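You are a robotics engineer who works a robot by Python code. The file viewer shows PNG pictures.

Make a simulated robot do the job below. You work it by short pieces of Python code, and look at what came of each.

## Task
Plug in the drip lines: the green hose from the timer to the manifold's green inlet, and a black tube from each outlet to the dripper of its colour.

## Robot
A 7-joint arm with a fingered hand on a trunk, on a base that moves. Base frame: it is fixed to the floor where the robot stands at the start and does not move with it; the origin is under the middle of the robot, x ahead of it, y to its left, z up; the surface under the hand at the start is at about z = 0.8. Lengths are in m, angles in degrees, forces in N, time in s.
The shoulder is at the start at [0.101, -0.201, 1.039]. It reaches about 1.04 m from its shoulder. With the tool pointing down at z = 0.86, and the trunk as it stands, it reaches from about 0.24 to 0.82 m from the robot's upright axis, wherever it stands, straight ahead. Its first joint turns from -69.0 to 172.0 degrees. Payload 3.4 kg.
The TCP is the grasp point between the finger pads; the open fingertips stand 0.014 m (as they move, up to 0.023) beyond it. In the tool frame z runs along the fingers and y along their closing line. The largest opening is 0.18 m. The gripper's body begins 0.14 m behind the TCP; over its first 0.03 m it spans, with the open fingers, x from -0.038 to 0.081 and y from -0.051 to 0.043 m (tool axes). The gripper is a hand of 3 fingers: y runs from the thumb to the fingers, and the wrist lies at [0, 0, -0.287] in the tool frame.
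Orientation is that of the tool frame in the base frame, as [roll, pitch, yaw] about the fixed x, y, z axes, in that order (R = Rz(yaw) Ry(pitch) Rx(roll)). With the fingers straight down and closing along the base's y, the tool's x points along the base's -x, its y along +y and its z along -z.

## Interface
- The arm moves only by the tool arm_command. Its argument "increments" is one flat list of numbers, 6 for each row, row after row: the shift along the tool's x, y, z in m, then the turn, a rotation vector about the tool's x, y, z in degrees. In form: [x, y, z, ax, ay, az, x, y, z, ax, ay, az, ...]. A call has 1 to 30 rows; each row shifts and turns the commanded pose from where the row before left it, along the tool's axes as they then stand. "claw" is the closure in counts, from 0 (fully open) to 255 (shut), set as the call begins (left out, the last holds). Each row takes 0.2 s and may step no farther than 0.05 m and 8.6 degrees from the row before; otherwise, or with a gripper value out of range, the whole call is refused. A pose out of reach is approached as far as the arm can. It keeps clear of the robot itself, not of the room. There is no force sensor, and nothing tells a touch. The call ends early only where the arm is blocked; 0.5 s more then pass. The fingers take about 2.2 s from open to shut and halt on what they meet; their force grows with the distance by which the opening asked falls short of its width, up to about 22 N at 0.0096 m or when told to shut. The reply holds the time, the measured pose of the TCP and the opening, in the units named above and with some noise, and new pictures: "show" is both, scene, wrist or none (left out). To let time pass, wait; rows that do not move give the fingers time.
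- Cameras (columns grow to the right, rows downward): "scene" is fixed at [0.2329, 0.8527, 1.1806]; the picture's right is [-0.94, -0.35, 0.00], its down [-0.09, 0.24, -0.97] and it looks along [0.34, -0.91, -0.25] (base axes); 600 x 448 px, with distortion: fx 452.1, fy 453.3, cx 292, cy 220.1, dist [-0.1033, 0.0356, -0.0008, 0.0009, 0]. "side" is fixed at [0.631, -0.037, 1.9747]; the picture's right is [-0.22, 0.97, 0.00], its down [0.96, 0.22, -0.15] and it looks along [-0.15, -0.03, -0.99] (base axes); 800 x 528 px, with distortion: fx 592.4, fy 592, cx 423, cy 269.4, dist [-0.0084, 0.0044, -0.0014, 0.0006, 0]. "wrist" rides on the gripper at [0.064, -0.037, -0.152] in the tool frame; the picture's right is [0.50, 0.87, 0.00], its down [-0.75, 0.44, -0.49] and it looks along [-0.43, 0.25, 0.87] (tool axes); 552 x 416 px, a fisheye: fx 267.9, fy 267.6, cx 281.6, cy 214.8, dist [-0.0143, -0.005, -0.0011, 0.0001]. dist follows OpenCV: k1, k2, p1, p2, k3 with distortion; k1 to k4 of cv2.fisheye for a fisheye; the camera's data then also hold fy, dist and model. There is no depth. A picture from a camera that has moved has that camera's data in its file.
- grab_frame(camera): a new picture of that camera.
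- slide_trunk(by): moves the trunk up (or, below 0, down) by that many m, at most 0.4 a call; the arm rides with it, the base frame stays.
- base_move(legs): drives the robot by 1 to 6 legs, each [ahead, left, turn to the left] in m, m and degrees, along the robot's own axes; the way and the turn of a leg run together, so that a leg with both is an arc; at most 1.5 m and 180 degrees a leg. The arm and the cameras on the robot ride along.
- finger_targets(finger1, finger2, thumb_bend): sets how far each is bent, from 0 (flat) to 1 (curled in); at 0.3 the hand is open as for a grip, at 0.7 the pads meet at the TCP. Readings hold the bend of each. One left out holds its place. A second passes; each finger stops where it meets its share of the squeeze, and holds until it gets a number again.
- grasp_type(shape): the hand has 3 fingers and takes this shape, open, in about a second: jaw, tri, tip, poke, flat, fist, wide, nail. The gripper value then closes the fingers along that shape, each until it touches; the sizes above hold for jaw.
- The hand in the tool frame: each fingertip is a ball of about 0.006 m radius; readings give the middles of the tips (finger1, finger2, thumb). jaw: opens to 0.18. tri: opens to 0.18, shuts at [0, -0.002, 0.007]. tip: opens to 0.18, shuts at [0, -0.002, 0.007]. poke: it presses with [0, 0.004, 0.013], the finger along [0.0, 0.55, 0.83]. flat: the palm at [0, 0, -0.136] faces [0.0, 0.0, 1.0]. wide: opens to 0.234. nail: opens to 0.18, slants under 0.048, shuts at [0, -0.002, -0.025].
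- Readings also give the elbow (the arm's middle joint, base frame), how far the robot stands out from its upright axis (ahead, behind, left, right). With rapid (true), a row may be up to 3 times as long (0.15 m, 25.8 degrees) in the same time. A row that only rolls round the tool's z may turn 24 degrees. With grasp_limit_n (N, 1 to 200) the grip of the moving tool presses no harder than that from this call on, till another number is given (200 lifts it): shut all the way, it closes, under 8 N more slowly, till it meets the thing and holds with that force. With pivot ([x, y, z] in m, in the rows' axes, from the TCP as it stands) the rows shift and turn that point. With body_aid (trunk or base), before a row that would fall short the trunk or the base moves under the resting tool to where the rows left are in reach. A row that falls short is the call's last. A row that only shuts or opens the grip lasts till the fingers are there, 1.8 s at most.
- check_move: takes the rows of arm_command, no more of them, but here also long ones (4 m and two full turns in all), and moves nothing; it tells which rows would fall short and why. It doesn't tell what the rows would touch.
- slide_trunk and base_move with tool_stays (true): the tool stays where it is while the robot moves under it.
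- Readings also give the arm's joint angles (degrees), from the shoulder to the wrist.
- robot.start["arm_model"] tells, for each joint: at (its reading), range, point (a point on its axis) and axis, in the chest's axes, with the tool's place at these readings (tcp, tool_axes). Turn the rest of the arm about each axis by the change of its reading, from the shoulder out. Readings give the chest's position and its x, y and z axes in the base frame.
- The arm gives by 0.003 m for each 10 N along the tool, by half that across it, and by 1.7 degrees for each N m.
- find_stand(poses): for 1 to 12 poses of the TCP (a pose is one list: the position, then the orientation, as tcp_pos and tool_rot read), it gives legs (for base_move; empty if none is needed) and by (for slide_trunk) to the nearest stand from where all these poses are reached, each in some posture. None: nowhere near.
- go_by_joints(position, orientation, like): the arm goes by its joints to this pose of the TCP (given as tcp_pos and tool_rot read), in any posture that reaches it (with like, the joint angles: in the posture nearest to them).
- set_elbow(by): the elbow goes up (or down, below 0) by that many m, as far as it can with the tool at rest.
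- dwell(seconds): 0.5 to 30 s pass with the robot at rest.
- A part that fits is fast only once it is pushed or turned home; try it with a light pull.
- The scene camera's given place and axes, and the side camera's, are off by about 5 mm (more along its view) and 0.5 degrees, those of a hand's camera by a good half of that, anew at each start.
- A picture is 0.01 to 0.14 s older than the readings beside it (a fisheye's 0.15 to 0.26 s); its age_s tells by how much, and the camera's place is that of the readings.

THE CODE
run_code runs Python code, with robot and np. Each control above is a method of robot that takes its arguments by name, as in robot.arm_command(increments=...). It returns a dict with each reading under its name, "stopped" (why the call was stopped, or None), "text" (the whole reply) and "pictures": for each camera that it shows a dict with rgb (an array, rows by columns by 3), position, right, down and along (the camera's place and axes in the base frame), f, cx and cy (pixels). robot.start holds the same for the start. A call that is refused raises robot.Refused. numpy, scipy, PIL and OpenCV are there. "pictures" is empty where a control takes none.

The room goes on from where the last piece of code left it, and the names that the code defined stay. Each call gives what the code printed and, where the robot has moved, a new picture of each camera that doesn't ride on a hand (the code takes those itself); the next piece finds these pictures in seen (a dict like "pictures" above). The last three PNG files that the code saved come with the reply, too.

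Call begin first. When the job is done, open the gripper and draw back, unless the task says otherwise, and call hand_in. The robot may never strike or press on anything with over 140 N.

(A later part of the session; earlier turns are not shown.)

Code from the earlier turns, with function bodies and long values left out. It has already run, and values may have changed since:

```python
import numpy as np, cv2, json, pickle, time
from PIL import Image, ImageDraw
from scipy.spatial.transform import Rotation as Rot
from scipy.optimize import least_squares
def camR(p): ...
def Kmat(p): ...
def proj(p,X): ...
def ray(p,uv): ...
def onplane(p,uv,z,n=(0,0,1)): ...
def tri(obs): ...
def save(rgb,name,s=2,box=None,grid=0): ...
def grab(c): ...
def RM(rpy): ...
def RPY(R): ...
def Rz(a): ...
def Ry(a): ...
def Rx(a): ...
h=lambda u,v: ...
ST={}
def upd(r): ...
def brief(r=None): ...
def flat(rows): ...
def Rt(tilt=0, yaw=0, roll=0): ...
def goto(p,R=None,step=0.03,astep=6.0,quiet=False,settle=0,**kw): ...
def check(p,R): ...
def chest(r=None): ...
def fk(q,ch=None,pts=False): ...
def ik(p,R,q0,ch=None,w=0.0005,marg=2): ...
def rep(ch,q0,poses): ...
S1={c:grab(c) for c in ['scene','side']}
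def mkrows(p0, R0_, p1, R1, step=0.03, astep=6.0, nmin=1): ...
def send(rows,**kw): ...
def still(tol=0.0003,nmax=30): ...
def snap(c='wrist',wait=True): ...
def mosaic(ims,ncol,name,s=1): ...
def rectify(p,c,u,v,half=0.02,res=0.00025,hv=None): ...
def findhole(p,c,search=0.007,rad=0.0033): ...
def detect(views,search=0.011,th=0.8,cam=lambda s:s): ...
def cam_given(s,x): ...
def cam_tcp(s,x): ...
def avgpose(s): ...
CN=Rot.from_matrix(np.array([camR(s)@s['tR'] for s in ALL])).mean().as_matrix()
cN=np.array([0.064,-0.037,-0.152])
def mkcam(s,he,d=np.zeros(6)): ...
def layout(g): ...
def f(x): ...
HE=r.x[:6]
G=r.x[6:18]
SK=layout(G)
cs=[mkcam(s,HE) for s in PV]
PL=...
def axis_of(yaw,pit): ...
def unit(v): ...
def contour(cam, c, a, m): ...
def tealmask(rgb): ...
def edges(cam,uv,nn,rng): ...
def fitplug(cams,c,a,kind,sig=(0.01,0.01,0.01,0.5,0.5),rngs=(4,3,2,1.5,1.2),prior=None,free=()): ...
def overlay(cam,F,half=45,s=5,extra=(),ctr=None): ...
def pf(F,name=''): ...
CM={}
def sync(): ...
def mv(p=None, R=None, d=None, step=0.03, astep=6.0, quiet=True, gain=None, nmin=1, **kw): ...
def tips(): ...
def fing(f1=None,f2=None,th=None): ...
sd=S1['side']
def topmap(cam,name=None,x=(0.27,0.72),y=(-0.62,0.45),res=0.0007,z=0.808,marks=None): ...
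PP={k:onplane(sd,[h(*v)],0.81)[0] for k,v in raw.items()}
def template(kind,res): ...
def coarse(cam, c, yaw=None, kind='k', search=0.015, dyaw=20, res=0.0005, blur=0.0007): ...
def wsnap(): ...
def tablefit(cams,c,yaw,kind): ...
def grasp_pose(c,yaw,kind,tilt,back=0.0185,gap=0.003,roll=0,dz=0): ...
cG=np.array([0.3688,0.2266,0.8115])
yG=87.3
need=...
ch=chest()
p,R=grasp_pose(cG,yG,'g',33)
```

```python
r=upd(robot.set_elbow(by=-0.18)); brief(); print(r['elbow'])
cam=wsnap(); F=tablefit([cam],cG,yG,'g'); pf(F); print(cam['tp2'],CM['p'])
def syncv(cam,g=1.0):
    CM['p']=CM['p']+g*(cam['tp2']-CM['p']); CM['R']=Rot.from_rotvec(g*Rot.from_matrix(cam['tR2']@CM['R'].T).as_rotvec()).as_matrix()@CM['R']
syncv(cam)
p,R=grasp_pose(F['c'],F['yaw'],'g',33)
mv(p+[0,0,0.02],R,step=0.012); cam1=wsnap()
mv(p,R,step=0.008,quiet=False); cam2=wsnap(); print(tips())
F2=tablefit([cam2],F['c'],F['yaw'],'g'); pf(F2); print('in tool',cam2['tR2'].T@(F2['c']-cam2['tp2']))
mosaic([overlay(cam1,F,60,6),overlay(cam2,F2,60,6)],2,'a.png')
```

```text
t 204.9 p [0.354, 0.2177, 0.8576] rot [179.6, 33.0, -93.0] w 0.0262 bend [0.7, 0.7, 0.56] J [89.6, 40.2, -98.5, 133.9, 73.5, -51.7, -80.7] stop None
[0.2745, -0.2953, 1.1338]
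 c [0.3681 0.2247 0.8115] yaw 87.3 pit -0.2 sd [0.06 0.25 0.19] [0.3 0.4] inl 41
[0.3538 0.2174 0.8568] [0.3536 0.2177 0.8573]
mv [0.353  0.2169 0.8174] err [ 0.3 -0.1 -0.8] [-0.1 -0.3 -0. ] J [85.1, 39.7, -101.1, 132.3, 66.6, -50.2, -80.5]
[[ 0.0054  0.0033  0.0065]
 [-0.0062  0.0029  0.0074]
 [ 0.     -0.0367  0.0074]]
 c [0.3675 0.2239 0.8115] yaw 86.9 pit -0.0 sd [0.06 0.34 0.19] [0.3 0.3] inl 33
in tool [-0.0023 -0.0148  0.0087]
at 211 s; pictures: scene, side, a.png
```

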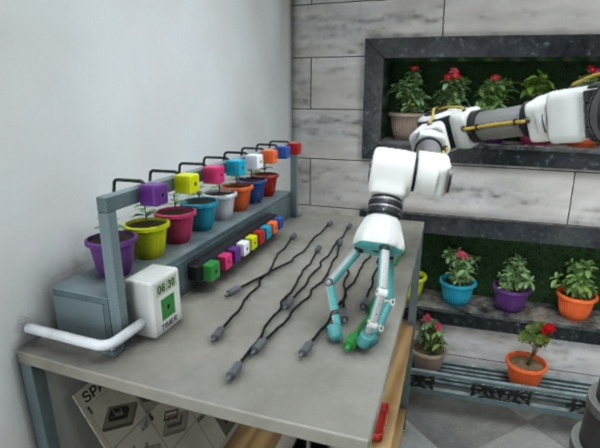

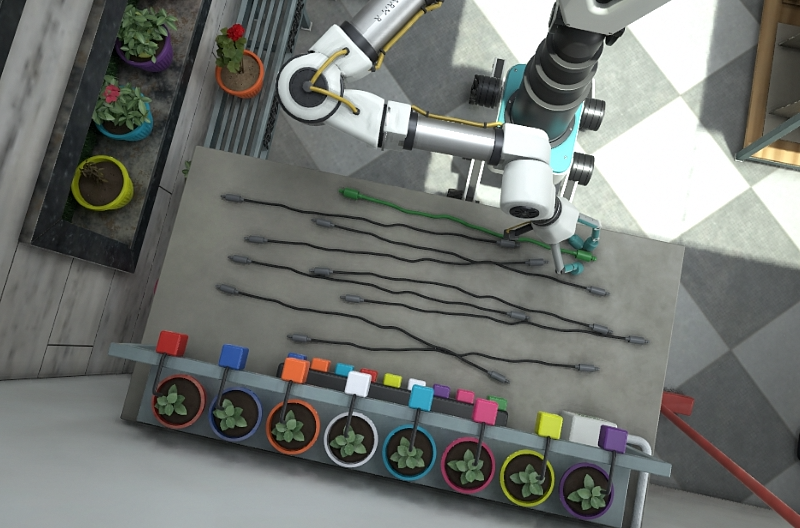

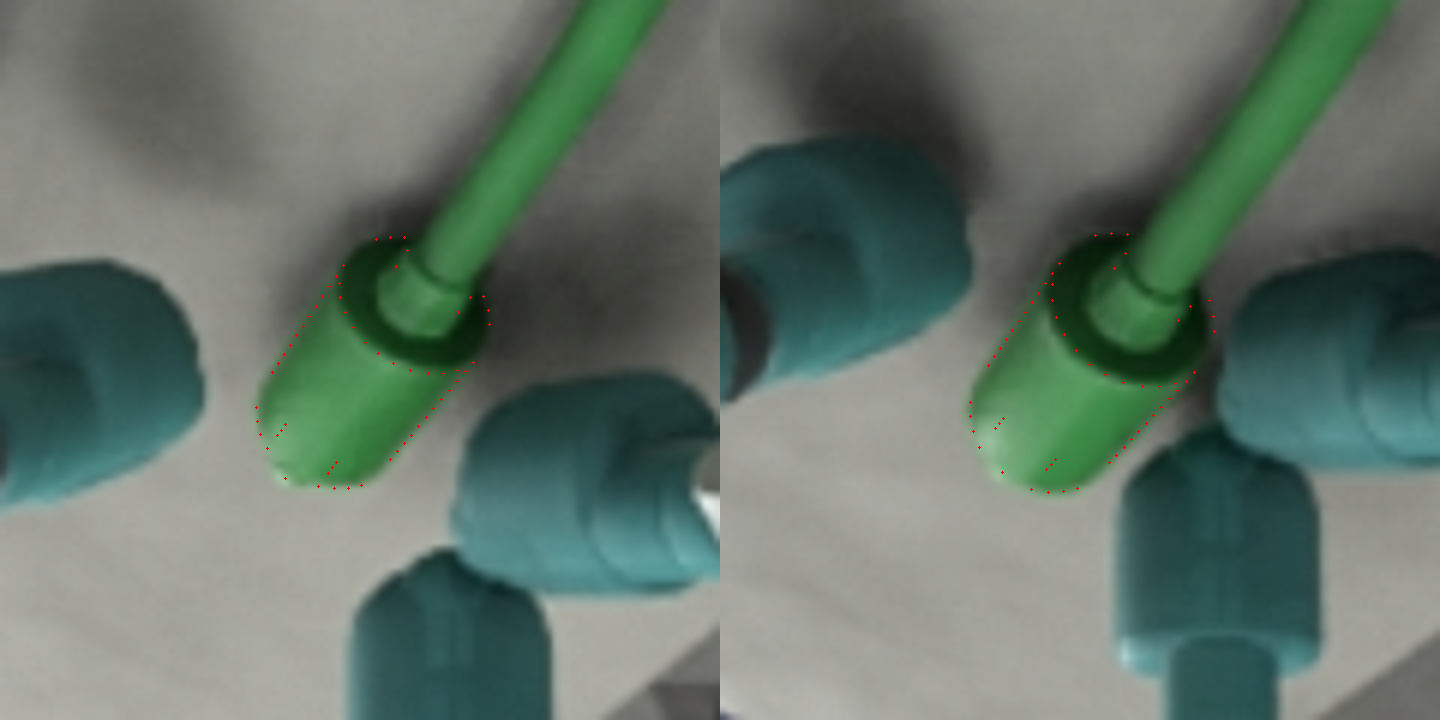

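```python
def totool(cam,F): return cam['tR2'].T@(F['c']-cam['tp2']), cam['tR2'].T@F['a']
def toolcam(cam):
    q=dict(cam); q['position']=cN+HE[:3]; q['right'],q['down'],q['along']=Rot.from_rotvec(HE[3:]).as_matrix()@CN; return q
a=F['a']
mv(d=R@[0,-0.0025,0]-a*0.0012,nmin=2); c3=toolcam(wsnap())
ct,at=totool(cam2,F2); H0=fitplug([c3],ct+[0,0.0025,0],at,'g',sig=(.002,.002,.002,.1,.1)); pf(H0,'before')
fing(th=0.70); upd(robot.dwell(seconds=1)); brief(); print(tips()); c4=toolcam(wsnap())
H1=fitplug([c4],H0['c'],H0['a'],'g',sig=(.002,.002,.002,.1,.1)); pf(H1,'closed')
mv(d=[0,0,0.03],step=0.008); brief(); print(tips()); c5=toolcam(wsnap())
H2=fitplug([c5],H1['c'],H1['a'],'g',sig=(.002,.002,.002,.1,.1)); pf(H2,'lifted')
mosaic([overlay(c,H,50,5,ctr=H0['c']) for c,H in [(c3,H0),(c4,H1),(c5,H2)]],3,'a.png')
```

```text
before c [-0.0032 -0.0123  0.0092] yaw -178.8 pit 33.7 sd [0.43 0.14 0.89] [0.4 0.4] inl 29
t 214.9 p [0.3555, 0.2177, 0.8174] rot [-179.7, 32.9, -92.5] w 0.0119 bend [0.7, 0.7, 0.66] J [85.3, 39.7, -101.0, 132.1, 67.1, -50.1, -81.0] stop None
[[ 0.0053  0.0013  0.008 ]
 [-0.0059  0.0023  0.0072]
 [-0.0003 -0.0244  0.0107]]
closed c [-0.0034 -0.0113  0.0094] yaw -180.2 pit 33.5 sd [0.69 0.26 1.41] [0.5 0.4] inl 16
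t 217.0 p [0.356, 0.216, 0.8469] rot [-179.7, 32.9, -92.5] w 0.0115 bend [0.7, 0.7, 0.66] J [88.2, 40.1, -98.9, 133.6, 71.2, -51.8, -80.7] stop None
[[ 0.0053  0.0013  0.008 ]
 [-0.0059  0.0023  0.0072]
 [-0.0003 -0.0244  0.0107]]
lifted c [-0.0039 -0.0112  0.0107] yaw 179.5 pit 33.0 sd [0.68 0.23 1.4 ] [0.5 0.5] inl 14
at 217 s; pictures: scene, side, a.png
```

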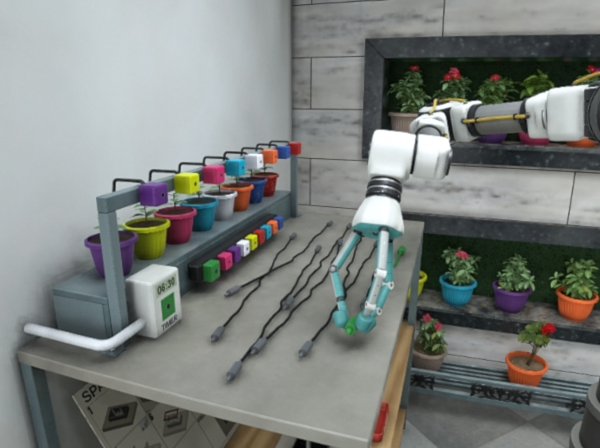

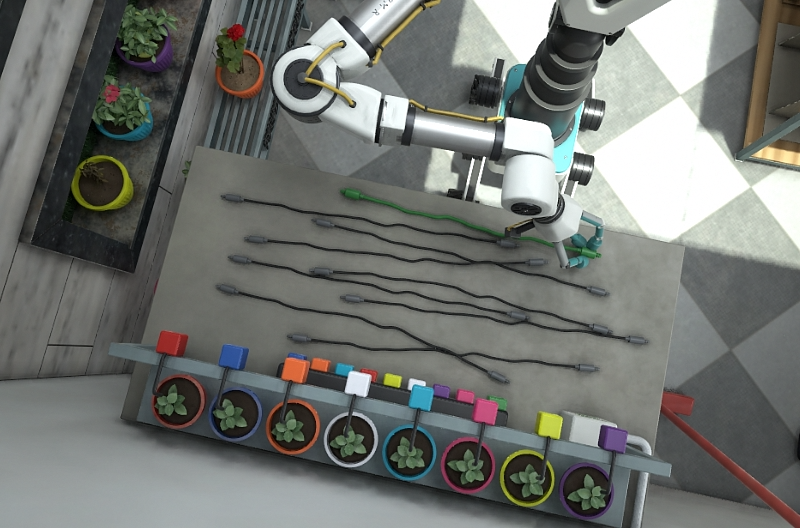

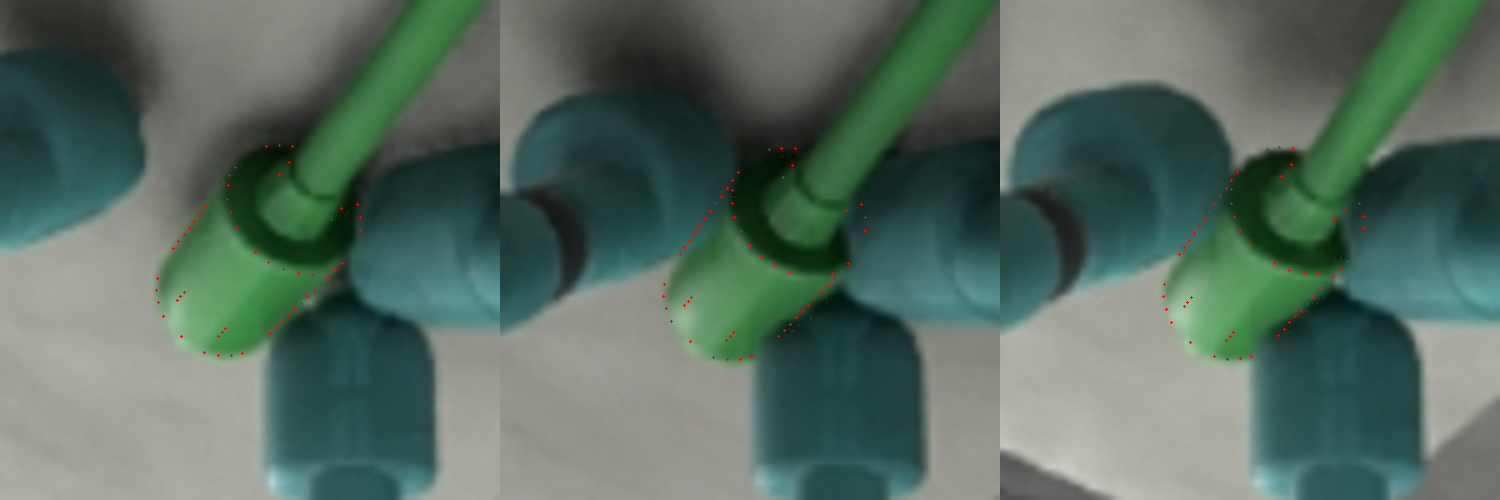

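```python
lib10 = r'''
RY=np.degrees(G[2]); NA=axis_of(G[2],0); NU=np.array([-NA[1],NA[0],0]); EZ=np.array([0,0,1.])
def locate(s,used=(),verbose=True):
    cam=mkcam(s,HE); O=[]; m=tealmask(s['rgb'])
    for k,c in SK.items():
        if k in used: continue
        d=c-cam['position']; D=np.linalg.norm(d); u=proj(cam,c)[0]
        if D>0.42 or d[0]/D<0.4 or np.hypot(u[0]-281,u[1]-215)>268 or not(10<u[1]<406): continue
        X,sc,_=findhole(cam,c,0.004,rad=0.004 if k in('timer','m_green') else 0.0033)
        if X is not None and sc>0.8: O.append((k,proj(cam,X)[0],sc))
    if not O:
        if verbose: print('no holes')
        cam['n']=0; return cam
    def f(d): 
        c=mkcam(s,HE,d); return np.r_[np.concatenate([proj(c,SK[k])[0]-uv for k,uv,_ in O])/0.12,d[:3]/0.0006,d[3:]/0.0012]
    r=least_squares(f,np.zeros(6),loss='soft_l1',f_scale=2,x_scale=0.001)
    if verbose: print('loc',[k for k,_,_ in O],'d',(r.x*1000).round(1),'res px %.2f'%(np.abs(r.fun[:-6]).max()*0.12))
    cam=mkcam(s,HE,r.x); cam['n']=len(O); return cam
def ins_pose(sock,H,dist,R=None,off=(0,0)):
    # tool pose that puts the barb's tip `dist` before the socket face (below 0: inside), plug along the socket's axis
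    m=PL[H['kind']]; tip=H['c']+H['a']*(m['L']/2+m['Lb'])
    if R is None:
        Rn=Rt(H['pit'],RY); a=Rn@H['a']; ax=np.cross(a,NA); R=Rot.from_rotvec(ax).as_matrix()@Rn
    return SK[sock]-NA*dist+NU*off[0]+EZ*off[1]-R@tip,R
def tiperr(sock,cam,H):
    m=PL[H['kind']]; tip=cam['tp2']+cam['tR2']@(H['c']+H['a']*(m['L']/2+m['Lb'])); d=tip-SK[sock]; a=cam['tR2']@H['a']
    return np.array([d@NA,d@NU,d[2]])*1000, np.degrees([a@NU,a[2]])
def world(cam,H):
    W=dict(H); W['c']=cam['tp2']+cam['tR2']@H['c']; W['a']=cam['tR2']@H['a']; return W
def refit(cam,H,sig=(.001,.0015,.001,.06,.06),rngs=(3,2,1.5,1.2)):
    return fitplug([toolcam(cam)],H['c'],H['a'],H['kind'],sig=sig,rngs=rngs)
'''
open('lib10.py','w').write(lib10); exec(lib10)
# scene camera correction
sc0=S1['scene']; O=[]
for k in ['timer','m_green','m_pink','m_white','m_yellow','d_purple','d_yellow','d_pink','d_cyan','d_white','d_orange']:
    X,s_,im=findhole(sc0,SK[k],0.014,rad=0.0045); print(k,None if X is None else (proj(sc0,X)[0]-proj(sc0,SK[k])[0]).round(2),round(float(s_),2))
H=dict(H2); H['c']=(H0['c']+[0,0.001,0]+H1['c']+H2['c'])/3
p,R=ins_pose('timer',H,0.04)
mv([0.40,0.27,0.93],Rt(25,70),quiet=False)
mv([0.55,0.29,0.90],Rt(33,15),quiet=False)
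mv(p,R,step=0.015,quiet=False)
cam=locate(snap()); H3=refit(cam,H); pf(H3); print(tiperr('timer',cam,H3))
save(cam['rgb'],'a.png',2); save(overlay(cam,world(cam,H3),60,6,extra=[SK['timer']]),'b.png',1)
```

```text
timer [ 1.78 -5.15] 0.97
m_green [ 0.57 -5.13] 0.93
m_pink [ 0.28 -4.99] 0.86
m_white [-0.05 -5.01] 0.86
m_yellow [-0.37 -5.06] 0.82
d_purple [ 1.42 -4.09] 0.86
d_yellow [ 0.85 -4.34] 0.93
d_pink [ 0.29 -4.43] 0.82
d_cyan [-0.24 -4.55] 0.86
d_white [-0.47 -4.75] 0.79
d_orange [-1.19 -4.86] 0.54
mv [0.4  0.27 0.93] err [0.7 2.5 0.4] [ 0.1 -0.3  0.1] J [98.9, 25.3, -93.0, 126.1, 77.6, -65.8, -56.0]
mv [0.55 0.29 0.9 ] err [-0.8 -0.2  1. ] [-0.1 -0.2  0.1] J [93.4, 10.7, -98.2, 106.7, 52.2, -79.1, -3.2]
mv [0.5982 0.2926 0.8507] err [-0.3  0.1 -0.6] [ 0.1 -0.2  0. ] J [88.8, 3.2, -100.1, 91.5, 49.4, -80.8, 4.7]
loc ['timer', 'm_green', 'm_pink'] d [-0.3 -0.4  0.2 -0.5 -0.1 -0.1] res px 0.05
 c [-0.0034 -0.0123  0.0097] yaw 176.7 pit 33.5 sd [0.43 0.18 0.87] [0.5 0.4] inl 12
(array([-40.4371,   0.8293,  -1.2531]), array([ 2.3937, -0.3844]))
at 225 s; pictures: scene, side, a.png, b.png
```

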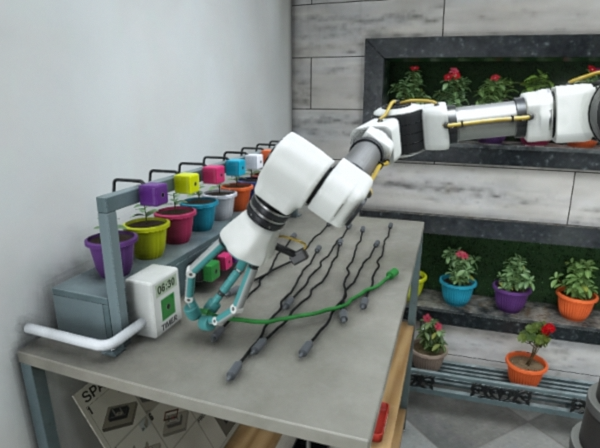

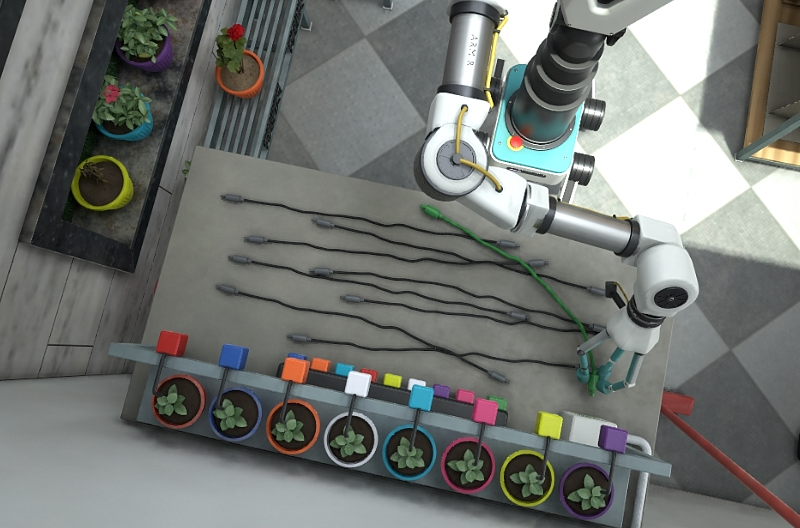

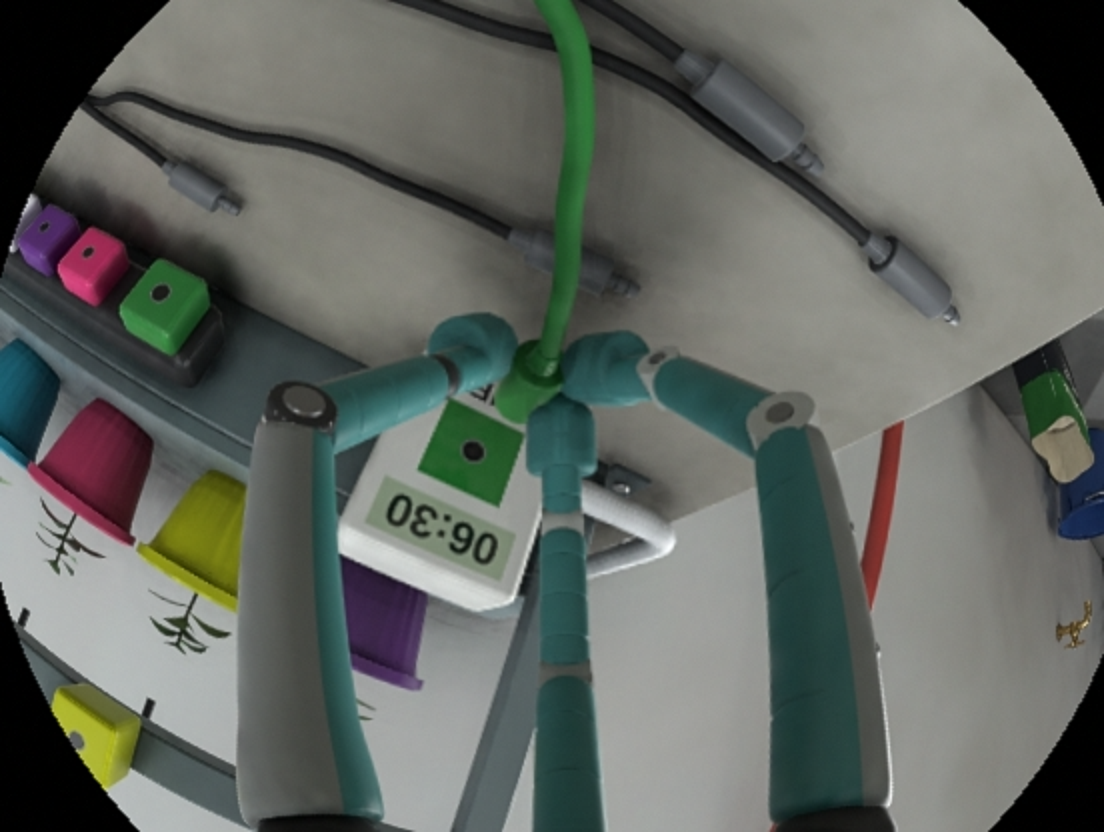

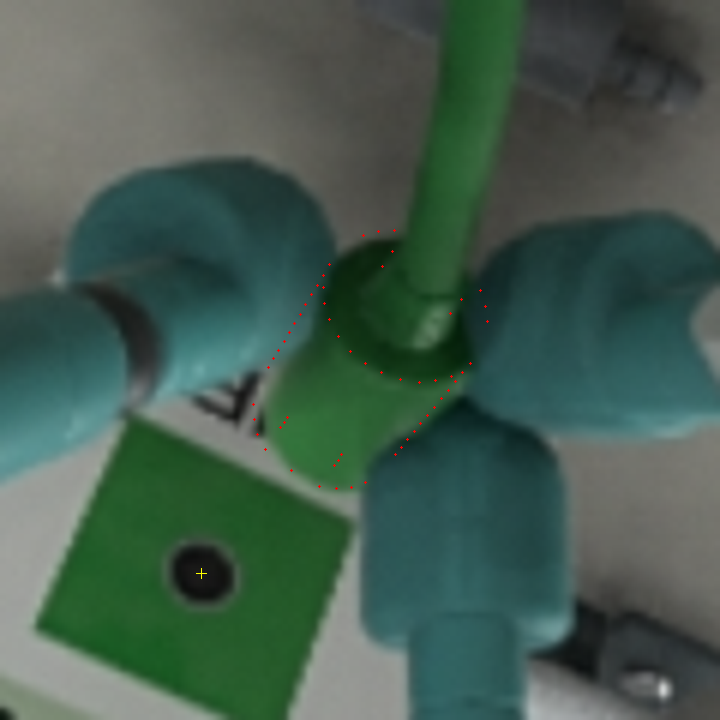

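```python
lib11 = r'''
def contour(cam,c,a,m):
    # returns pixel points, outward pixel normals, weights, and types (0 outline, 1 inner rim: dark end face outside, body inside)
    o=np.array(cam['position']); v=unit(c-o); n=unit(np.cross(a,v)); t=np.cross(a,n)
    if t@v>0: t=-t
    P=[];T=[];Nn=[];W=[];Ty=[];h=m['L']/2
    def add(p,tg,nn,w,ty=0): P.append(p);T.append(tg);Nn.append(nn);W.append(w);Ty.append(ty)
    for sg in(1,-1):
        for s in np.linspace(-h+0.0015,h-0.0015,12): add(c+a*s+sg*m['R']*n,a,sg*n,1)
        for s in np.linspace(0.005,0.009,3): add(c+a*(h+s)+sg*m['rb']*n,a,sg*n,.7,2)
    for e in(1,-1):
        for ph in np.radians([-76,-63,-50,-37,-24,-12,0,12,24,37,50,63,76]):
            d=np.cos(ph)*t+np.sin(ph)*n; d2=-np.cos(ph)*t+np.sin(ph)*n
            facing=e*(a@v)<0
            add(c+e*a*h+m['R']*d2,np.cross(a,d2),d2,0.6*(facing and abs(ph)>0.75),3)
            add(c+e*a*h+m['R']*d,np.cross(a,d),e*a+(-0.0*d if facing else 0.3*d),(1.0*(abs(ph)<1.2) if facing else 1.0*(abs(ph)>0.3 or (e>0 and abs(a@v)>0.8))),1 if facing else 0)
    sg=1 if a@v>0 else -1
    add(c+a*(h+m['Lb'])+sg*t*m['rb']*0.45,n,a,1.0,2)
    P=np.array(P); W=np.array(W,float); Ty=np.array(Ty); uv=proj(cam,P)
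    tt=proj(cam,P+np.array(T)*1e-4)-uv; tt/=np.linalg.norm(tt,axis=1)[:,None]+1e-12; nn=np.c_[-tt[:,1],tt[:,0]]
    nn*=np.sign(((proj(cam,P+np.array(Nn)*1e-4)-uv)*nn).sum(1))[:,None]
    for i in np.where(Ty==2)[0]:   # hidden behind the body?
        Q=P[i]+np.linspace(0,0.04,41)[:,None]*unit(o-P[i])-c; s=Q@a
        if ((abs(s)<h)&(np.linalg.norm(Q-s[:,None]*a,axis=1)<m['R']+0.0007)).any(): W[i]=0
    return uv,nn,W,Ty
def tealmask(rgb,dil=3):
    h=cv2.cvtColor(rgb,cv2.COLOR_RGB2HSV); m=((h[...,0]>=80)&(h[...,0]<=94)&(h[...,1]>75)&(h[...,1]<200)).astype(np.uint8)
    m=cv2.morphologyEx(m,cv2.MORPH_OPEN,np.ones((3,3),np.uint8)); return cv2.dilate(m,np.ones((dil,dil),np.uint8))>0
def feat(rgb):
    l=np.log(np.maximum(rgb,0)+6.0); return np.stack([l[...,0]-l[...,1],l[...,2]-l[...,1],l[...,1]],-1)
def edges(cam,uv,nn,rng,Ty,ref,kind):
    if '_f' not in cam: cam['_f']=cam['rgb'].astype(np.float32); cam['_m']=tealmask(cam['rgb'])
    ts=np.arange(-rng-1.5,rng+1.51,0.25); tg=np.c_[nn[:,1],-nn[:,0]]; acc=0
    for o in(-0.7,0,0.7):
        Q=(uv[:,None]+o*tg[:,None]+ts[None,:,None]*nn[:,None]).astype(np.float32)
        acc=acc+cv2.remap(cam['_f'],Q[...,0],Q[...,1],cv2.INTER_CUBIC)/3
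    dv=acc[:,7:-3]-acc[:,3:-7]; g=np.linalg.norm(dv,axis=2); tt=ts[5:-5]
    f=feat(acc)-ref; sc=np.array([0.3,0.3,0.5]) if kind=='g' else np.array([0.12,0.12,0.45])
    pin=np.exp(-0.5*((f/sc)**2).sum(-1))[:,:-10]; pch=np.exp(-0.5*((f[...,:2]/sc[:2]/1.5)**2).sum(-1))[:,:-10]
    pr=np.where((Ty==0)[:,None],pin,np.where((Ty==1)[:,None],pin*(dv[...,1]<0),np.where((Ty==3)[:,None],pch*(dv[...,1]>0),pch)))
    gw=np.sqrt(g)*pr*np.exp(-0.5*(tt/(rng*0.9))**2)[None]
    pk=np.zeros_like(g,bool); pk[:,1:-1]=(g[:,1:-1]>=g[:,:-2])&(g[:,1:-1]>=g[:,2:])
    j=np.argmax(gw*pk,1); i=np.arange(len(uv)); ok=pk[i,j]; j=np.clip(j,1,len(tt)-2)
    den=g[i,j-1]-2*g[i,j]+g[i,j+1]; off=tt[j]+0.25*np.clip(0.5*(g[i,j-1]-g[i,j+1])/np.minimum(den,-1e-6),-1,1)
    H,Wd=cam['_m'].shape; E=uv+off[:,None]*nn
    for q in(uv,E+0.5*nn):
        ui=np.clip(np.round(q).astype(int),0,[Wd-1,H-1]); ok&=~cam['_m'][ui[:,1],ui[:,0]]
    ok&=(uv[:,0]>2)&(uv[:,0]<Wd-3)&(uv[:,1]>2)&(uv[:,1]<H-3)
    return E,ok*np.clip(g[i,j]/10,0,1)*np.clip(pr[i,j]*3,0,1)
def bodycol(cam,c,a,m):
    v=unit(c-cam['position']); n=unit(np.cross(a,v)); t=np.cross(a,n); t=-t if t@v>0 else t
    P=[c+a*s+m['R']*(np.cos(p)*t+np.sin(p)*n) for s in np.linspace(-0.008,0.01,7) for p in(-.7,-.35,0,.35,.7)]
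    u=np.clip(np.round(proj(cam,P)).astype(int),0,[cam['rgb'].shape[1]-1,cam['rgb'].shape[0]-1])
    return np.median(feat(cam['rgb'][u[:,1],u[:,0]].astype(float)),0)
def fitplug(cams,c,a,kind,sig=(0.01,0.01,0.01,0.5,0.5),rngs=(4,3,2,1.5,1.2),prior=None,free=()):
    m=dict(PL[kind]); x=np.r_[c,np.arctan2(a[1],a[0]),np.arcsin(a[2]),[m[k] for k in free]]; x0=x.copy()
    if prior is not None: x0[:5]=np.r_[prior[0],x[3]+np.angle(np.exp(1j*(np.arctan2(prior[1][1],prior[1][0])-x[3]))),np.arcsin(prior[1][2])]
    sg=np.r_[sig,[0.003]*len(free)]
    def con(cam,x):
        mm=dict(m); mm.update(zip(free,x[5:])); return contour(cam,x[:3],axis_of(x[3],x[4]),mm)
    for rng in rngs:
        J=[];b=[];wt=[]
        for cam in cams:
            uv,nn,W,Ty=con(cam,x); E,w=edges(cam,uv,nn,rng,Ty,bodycol(cam,x[:3],axis_of(x[3],x[4]),m),kind); Jc=np.zeros((len(uv),len(x)))
            for k in range(len(x)):
                dx=np.zeros(len(x)); dx[k]=1e-6; Jc[:,k]=((con(cam,x+dx)[0]-uv)*nn).sum(1)/1e-6
            J.append(np.clip(Jc,-1e5,1e5)); b.append(((E-uv)*nn).sum(1)); wt.append(w*W)
        J=np.vstack(J); b=np.concatenate(b); wt=np.concatenate(wt); d=np.zeros(len(x)); s=max(0.35,rng/4)
        for it in range(8):
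            e=b-J@d; w=wt/(1+(e/(s*(3 if it==0 else 1)))**2)/0.35**2
            H=J.T@(J*w[:,None])+np.diag(1/sg**2); d=np.linalg.solve(H,J.T@(w*b)+(x0-x)/sg**2)
        x=x+d
    e=b-J@d
    return dict(c=x[:3],a=axis_of(x[3],x[4]),yaw=np.degrees(x[3]),pit=np.degrees(x[4]),sd=np.sqrt(np.diag(np.linalg.inv(H))),inl=float((wt*(abs(e)<0.5)).sum()/len(cams)),x=x,kind=kind,good=(wt*(abs(e)<0.5))[-len(uv):])
def overlay(cam,F,half=45,s=5,extra=(),ctr=None):
    u=proj(cam,F['c'] if ctr is None else ctr)[0]; x0,y0=int(u[0])-half,int(u[1])-half
    im=save(cam['rgb'],None,s,(x0,y0,x0+2*half,y0+2*half)); d=ImageDraw.Draw(im)
    if F is not None:
        uv,_,W,_=contour(cam,F['c'],F['a'],PL[F['kind']])
        for q,w,g in zip(uv,W,F.get('good',W)):
            X,Y=(q[0]-x0+.5)*s,(q[1]-y0+.5)*s
            if w>0: d.ellipse([X-1,Y-1,X+1,Y+1],fill=(255,0,0) if g>0.3 else (0,0,255))
    for P in extra:
        q=proj(cam,P)[0]; X,Y=(q[0]-x0+.5)*s,(q[1]-y0+.5)*s; d.line([X-5,Y,X+5,Y],fill=(255,255,0)); d.line([X,Y-5,X,Y+5],fill=(255,255,0))
    return np.array(im)
'''
open('lib11.py','w').write(lib11); exec(lib11)
clean=lambda c:{k:v for k,v in c.items() if k[0]!='_'}
cs=[clean(c) for c in cs]
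for c,k in [((0.3688,0.2266,0.8114),'g'),((0.4312,0.2666,0.8094),'k')]:
    F=fitplug(cs,np.array(c),axis_of(np.radians(87.3),0),k,free=('R','L'),rngs=(2,1.5,1.2)); pf(F); print(F['x'][5:]*1000)
ims=[]
for c in (c3,c4,c5,toolcam(cam)):
    c=clean(c); Hh=fitplug([c],H['c'],H['a'],'g',sig=(.002,.002,.002,.1,.1),rngs=(3,2,1.5,1.2)); pf(Hh); ims.append(overlay(c,Hh,35,8,ctr=H['c']))
mosaic(ims,2,'a.png')
Os=[(k,proj(sc0,findhole(sc0,SK[k],0.014,rad=0.0045)[0])[0]) for k in ['timer','m_green','m_pink','m_white','m_yellow','d_purple','d_yellow','d_pink','d_cyan','d_white']]
r=least_squares(lambda x:np.r_[np.concatenate([proj(cam_given(sc0,x),SK[k])[0]-u for k,u in Os])/0.1,x[:3]/0.007,x[3:]/0.009],np.zeros(6),x_scale=0.001); XC=r.x; print(XC,np.abs(r.fun[:-6]).max()*0.1)
def scenecam(): return cam_given(dict(grab('scene')),XC)
s_=scenecam(); W_=world(cam,Hh); tipw=W_['c']+W_['a']*(0.01375+0.012)
save(overlay(s_,W_,35,10,extra=[SK['timer'],tipw],ctr=tipw),'b.png',1)
```

```text
c [0.3688 0.2267 0.8114] yaw 87.2 pit 0.1 sd [0.06 0.1  0.24] [0.2 0.6] inl 36
[ 8.9923 27.3999]
 c [0.4312 0.2668 0.809 ] yaw 87.4 pit 1.7 sd [0.04 0.13 0.25] [0.2 0.7] inl 39
[ 6.7565 26.5595]
 c [-0.0033 -0.0124  0.0095] yaw 179.2 pit 32.8 sd [0.54 0.16 1.08] [0.4 0.4] inl 32
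 c [-0.0039 -0.0109  0.0104] yaw 178.1 pit 33.0 sd [0.64 0.22 1.29] [0.5 0.5] inl 23
 c [-0.0037 -0.0112  0.0101] yaw 178.4 pit 33.1 sd [0.6  0.21 1.2 ] [0.5 0.4] inl 21
 c [-0.0041 -0.011   0.0115] yaw 173.7 pit 33.6 sd [0.68 0.22 1.38] [0.5 0.4] inl 22
[-0.0057 -0.0019 -0.0066  0.0127 -0.0064 -0.002 ] 0.09452281213830815
at 229 s; pictures: a.png, b.png
```

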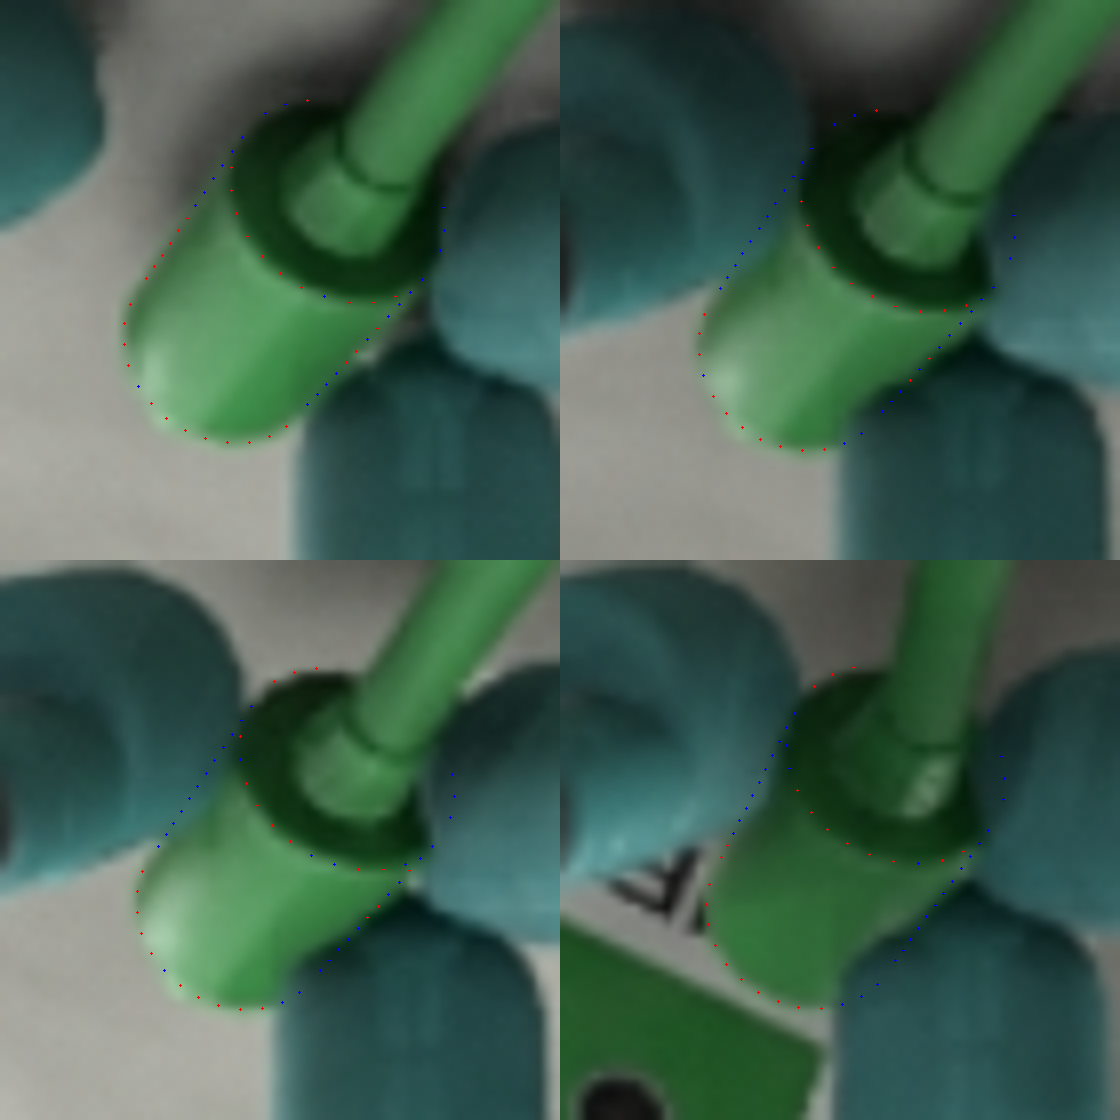

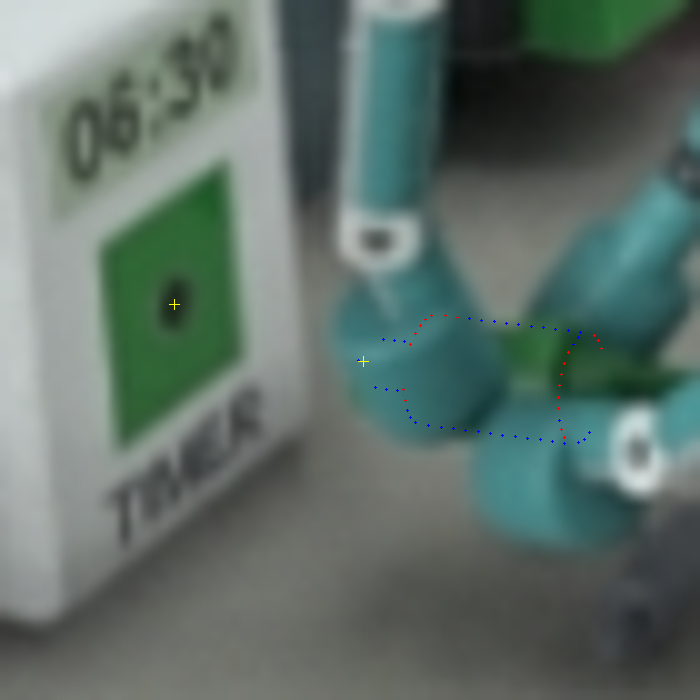

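```python
def refit(cam,H,c0,sig=(.0008,.0015,.0005,.12,.12),rngs=(3,2,1.5,1.2)):
    return fitplug([clean(toolcam(cam))],H['c'],H['a'],H['kind'],sig=sig,rngs=rngs,prior=(c0,H['a']))
c0_=np.array([-0.0035,-0.0112,0.0097])
H=refit(cam,Hh,c0_); pf(H); syncv(cam); ims=[]
for dist in (0.02,0.004):
    p,R=ins_pose('timer',H,dist); mv(p,R,step=0.008,astep=2,gain=0)
    cam=locate(snap()); H=refit(cam,H,c0_); pf(H); print(tiperr('timer',cam,H), 'cm diff',(cam['tp2']-CM['p'])*1000); syncv(cam,0.7)
    ims.append(overlay(cam,world(cam,H),45,7,extra=[SK['timer']]))
mosaic(ims,2,'a.png'); print(tips())
sv=sidecam(); W_=world(cam,H); save(overlay(sv,W_,25,14,extra=[SK['timer']]),'b.png',1)
```

```text
c [-0.0034 -0.0112  0.0098] yaw 173.5 pit 33.9 sd [0.24 0.12 0.47] [0.5 0.4] inl 21
loc ['timer', 'm_green', 'm_pink'] d [ 0.2  0.  -0.5 -0.9  0.1  0.6] res px 0.08
 c [-0.0027 -0.01    0.0098] yaw 170.3 pit 41.7 sd [0.25 0.14 0.47] [0.8 0.5] inl 13
(array([-21.5886,   0.8844,  -4.0976]), array([ 2.053 , -8.3373])) cm diff [-0.8414 -1.3169  0.0378]
loc ['m_green', 'm_pink'] d [-0.5 -0.6 -0.8  0.8  0.1 -0.3] res px 0.07
 c [-0.0031 -0.011   0.0098] yaw 165.0 pit 47.0 sd [0.25 0.14 0.47] [0.7 0.4] inl 16
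(array([-3.5283,  0.7926, -2.6653]), array([ 2.6523, -5.4718])) cm diff [ 0.5057  0.7035 -0.4389]
[[ 0.0069 -0.0004  0.0075]
 [-0.0062  0.0015  0.0076]
 [-0.0004 -0.025   0.01  ]]
Traceback (most recent call last):
  File "code32", line 10, in <module>
    sv=sidecam(); W_=world(cam,H); save(overlay(sv,W_,25,14,extra=[SK['timer']]),'b.png',1)
       ^^^^^^^
NameError: name 'sidecam' is not defined
at 238 s; pictures: scene, side, a.png
```

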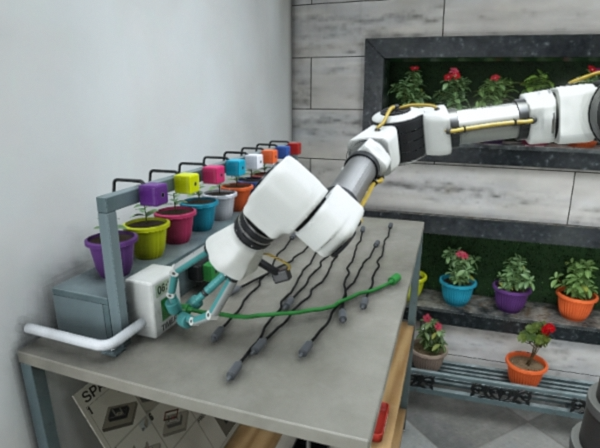

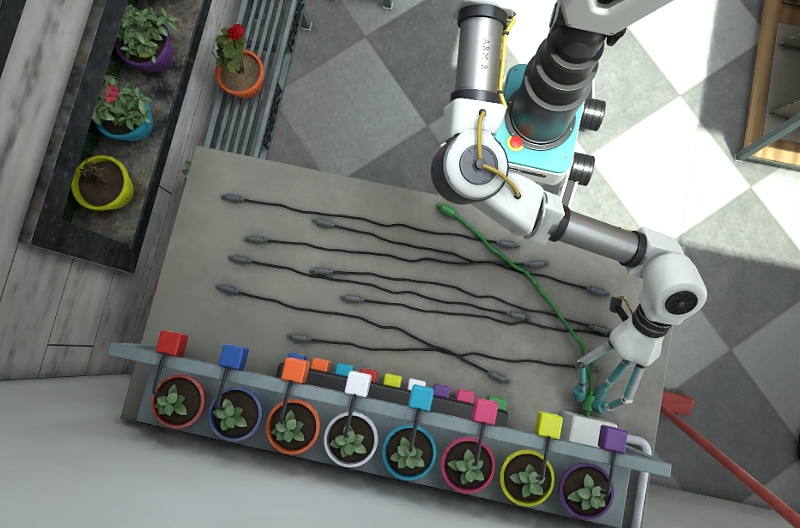

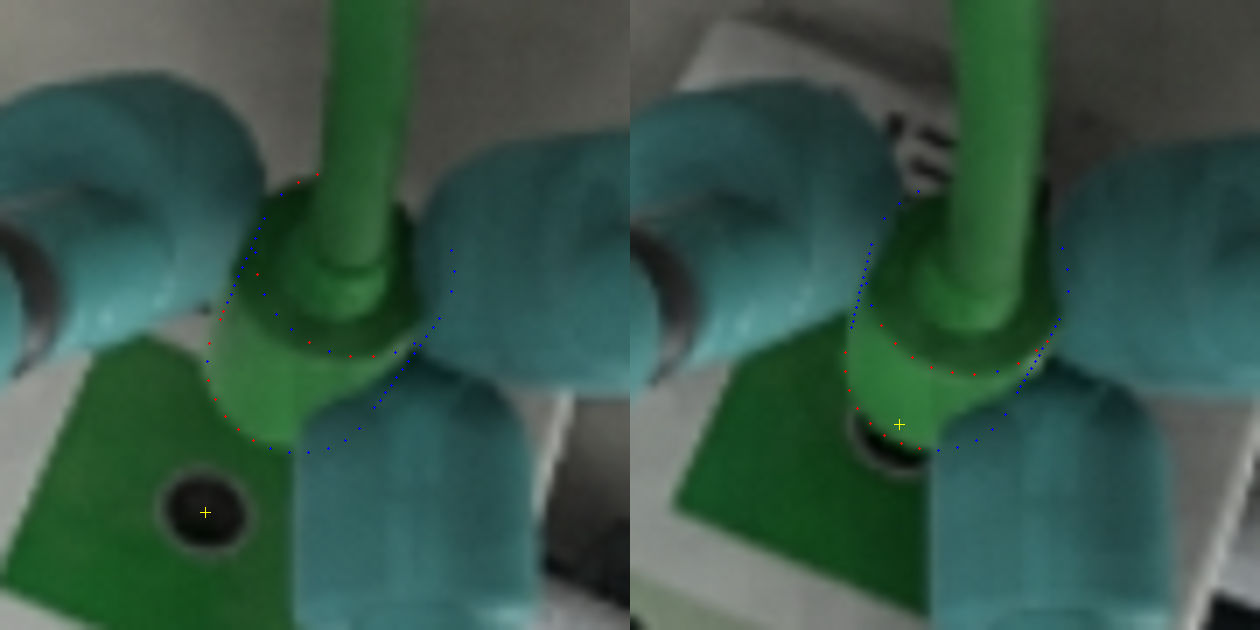

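```python
ims=[]
for i in range(4):
    upd(robot.dwell(seconds=2)); cam=mkcam(snap(wait=False),HE); H=refit(cam,H,c0_); pf(H); print(tips().ravel(),ST['r']['bend'])
    ims.append(overlay(toolcam(cam),H,40,6,ctr=c0_))
mosaic(ims,2,'a.png')
s_=scenecam(); W_=world(cam,H); tipw=W_['c']+W_['a']*(0.01375+0.012)
save(overlay(s_,W_,35,10,extra=[SK['timer'],tipw],ctr=tipw),'b.png',1)
```

```text
c [-0.0031 -0.0112  0.0099] yaw 165.1 pit 47.2 sd [0.25 0.14 0.47] [0.7 0.4] inl 20
[ 0.0069 -0.0004  0.0075 -0.0062  0.0015  0.0076 -0.0004 -0.025   0.01  ] [0.7, 0.7, 0.66]
 c [-0.0031 -0.0113  0.0099] yaw 165.7 pit 47.6 sd [0.25 0.15 0.47] [0.7 0.5] inl 19
[ 0.0069 -0.0004  0.0075 -0.0062  0.0015  0.0076 -0.0004 -0.025   0.01  ] [0.7, 0.7, 0.66]
 c [-0.0031 -0.0112  0.0099] yaw 165.3 pit 47.2 sd [0.25 0.14 0.47] [0.7 0.4] inl 18
[ 0.0069 -0.0004  0.0075 -0.0062  0.0015  0.0076 -0.0004 -0.025   0.01  ] [0.7, 0.7, 0.66]
 c [-0.0031 -0.0112  0.0099] yaw 165.2 pit 47.2 sd [0.25 0.14 0.47] [0.7 0.4] inl 17
[ 0.0069 -0.0004  0.0075 -0.0062  0.0015  0.0076 -0.0004 -0.025   0.01  ] [0.7, 0.7, 0.66]
at 246 s; pictures: scene, side, a.png, b.png
```

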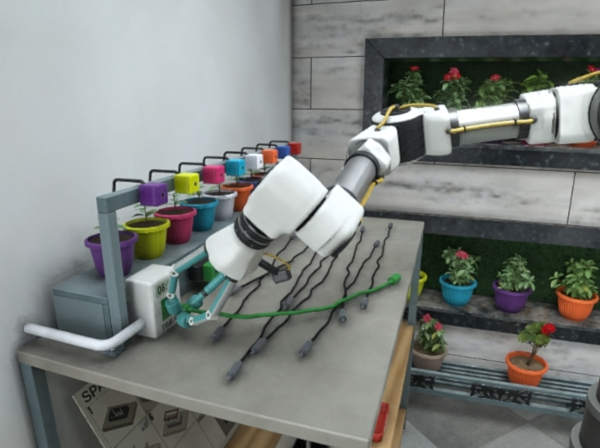

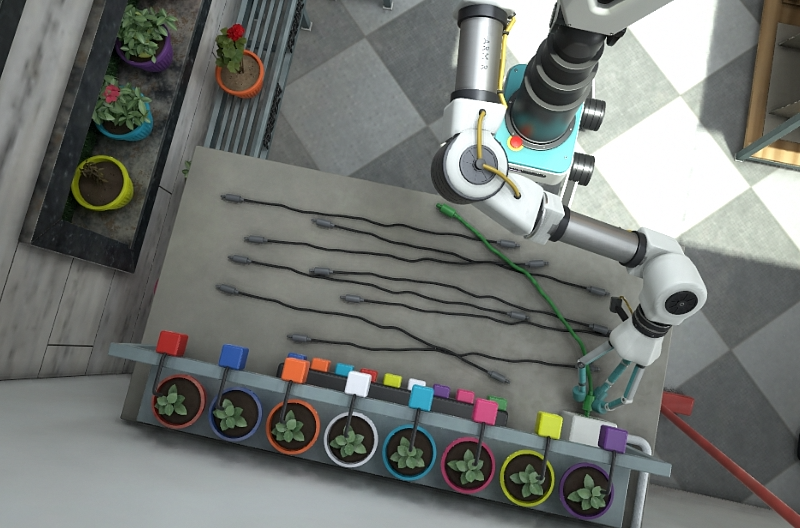

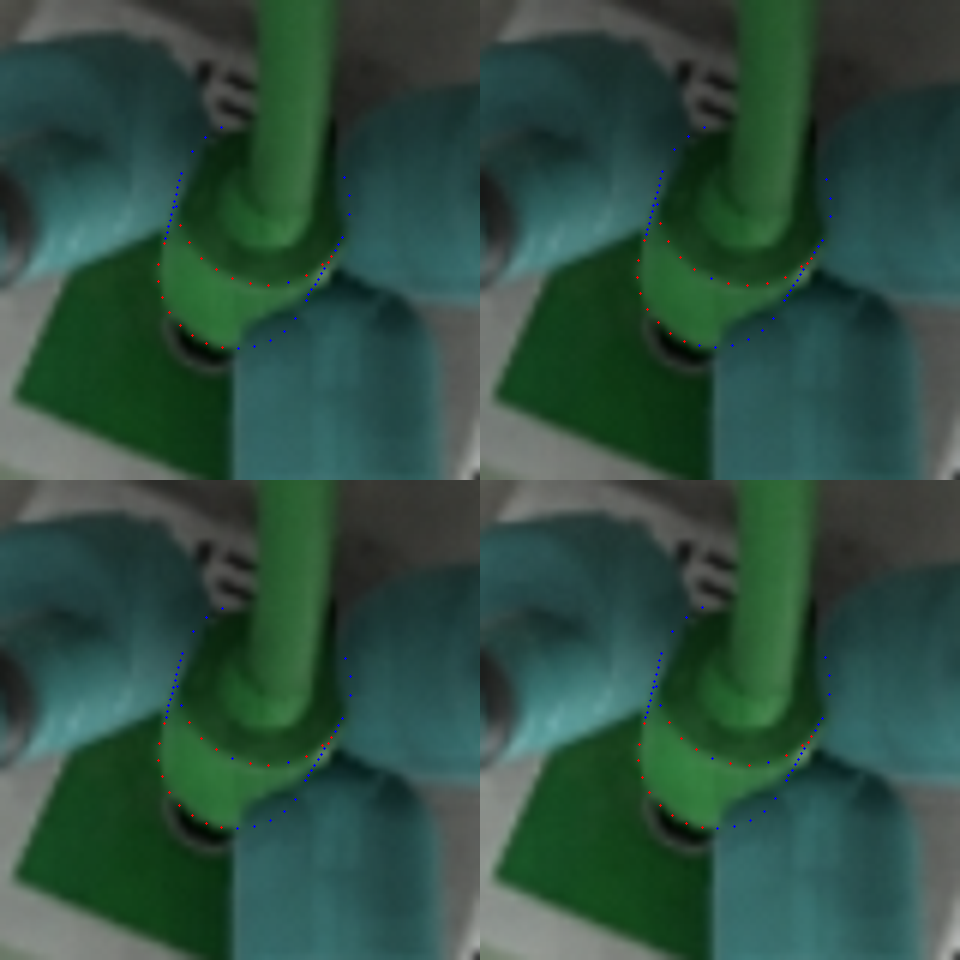

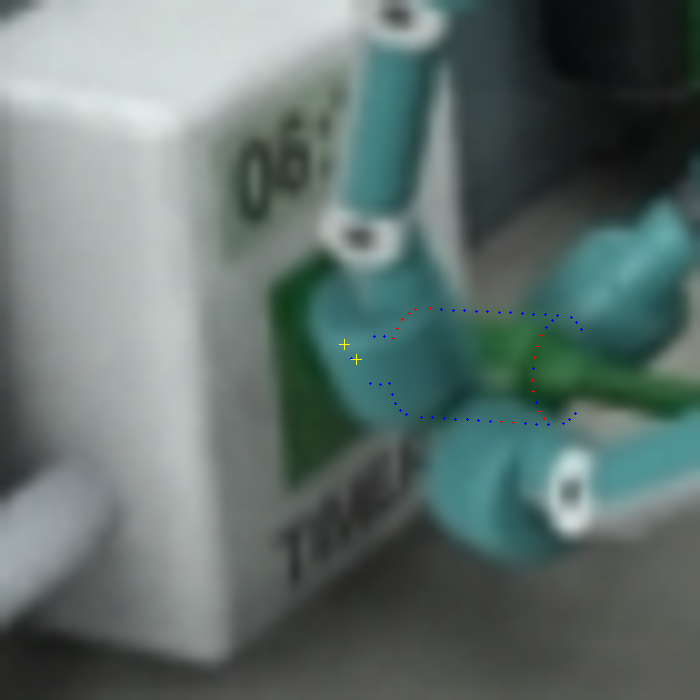

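```python
ims=[]
def step(sock,dist,rot=1.0,sync=0.7,off=(0,0),ver=True):
    global H,cam
    p,R=ins_pose(sock,H,dist)
    R=Rot.from_rotvec(rot*Rot.from_matrix(R@CM['R'].T).as_rotvec()).as_matrix()@CM['R']
    p,R=ins_pose(sock,H,dist,R,off); mv(p,R,step=0.004,astep=1.5,gain=0,nmin=2)
    cam=locate(snap(),USED,verbose=False); H=refit(cam,H,c0_); e,an=tiperr(sock,cam,H)
    if ver: print('d %.1f'%(dist*1000),'H',(H['c']*1000).round(1),'%.1f %.1f inl %.0f'%(H['yaw'],H['pit'],H['inl']),'tip',e.round(1),'ang',an.round(1),'lag',((cam['tp2']-CM['p'])*1000).round(1),'n',cam['n'],'tips',(tips().ravel()*1000).round(1))
    if sync: syncv(cam,sync)
    ims.append(overlay(cam,world(cam,H),40,6,extra=[SK[sock]],ctr=cam['tp2']+cam['tR2']@c0_)); return e,an
USED=[]
step('timer',0.003,rot=0.7); step('timer',0.002,rot=0)
mosaic(ims,2,'a.png')
```

```text
d 3.0 H [ -3.2 -11.1   9.9] 164.7 47.1 inl 19 tip [-3.  -0.1  0.1] ang [ 1.3 -2. ] lag [-0.  -0.4  0.2] n 3 tips [  6.9  -0.4   7.5  -6.2   1.5   7.6  -0.4 -25.   10. ]
d 2.0 H [ -3.2 -11.1   9.8] 164.8 46.9 inl 19 tip [-2.3 -0.  -0.1] ang [ 1.2 -1.9] lag [-0.3 -0.1 -0.1] n 3 tips [  6.9  -0.4   7.5  -6.2   1.5   7.6  -0.4 -25.   10. ]
at 249 s; pictures: scene, side, a.png
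```

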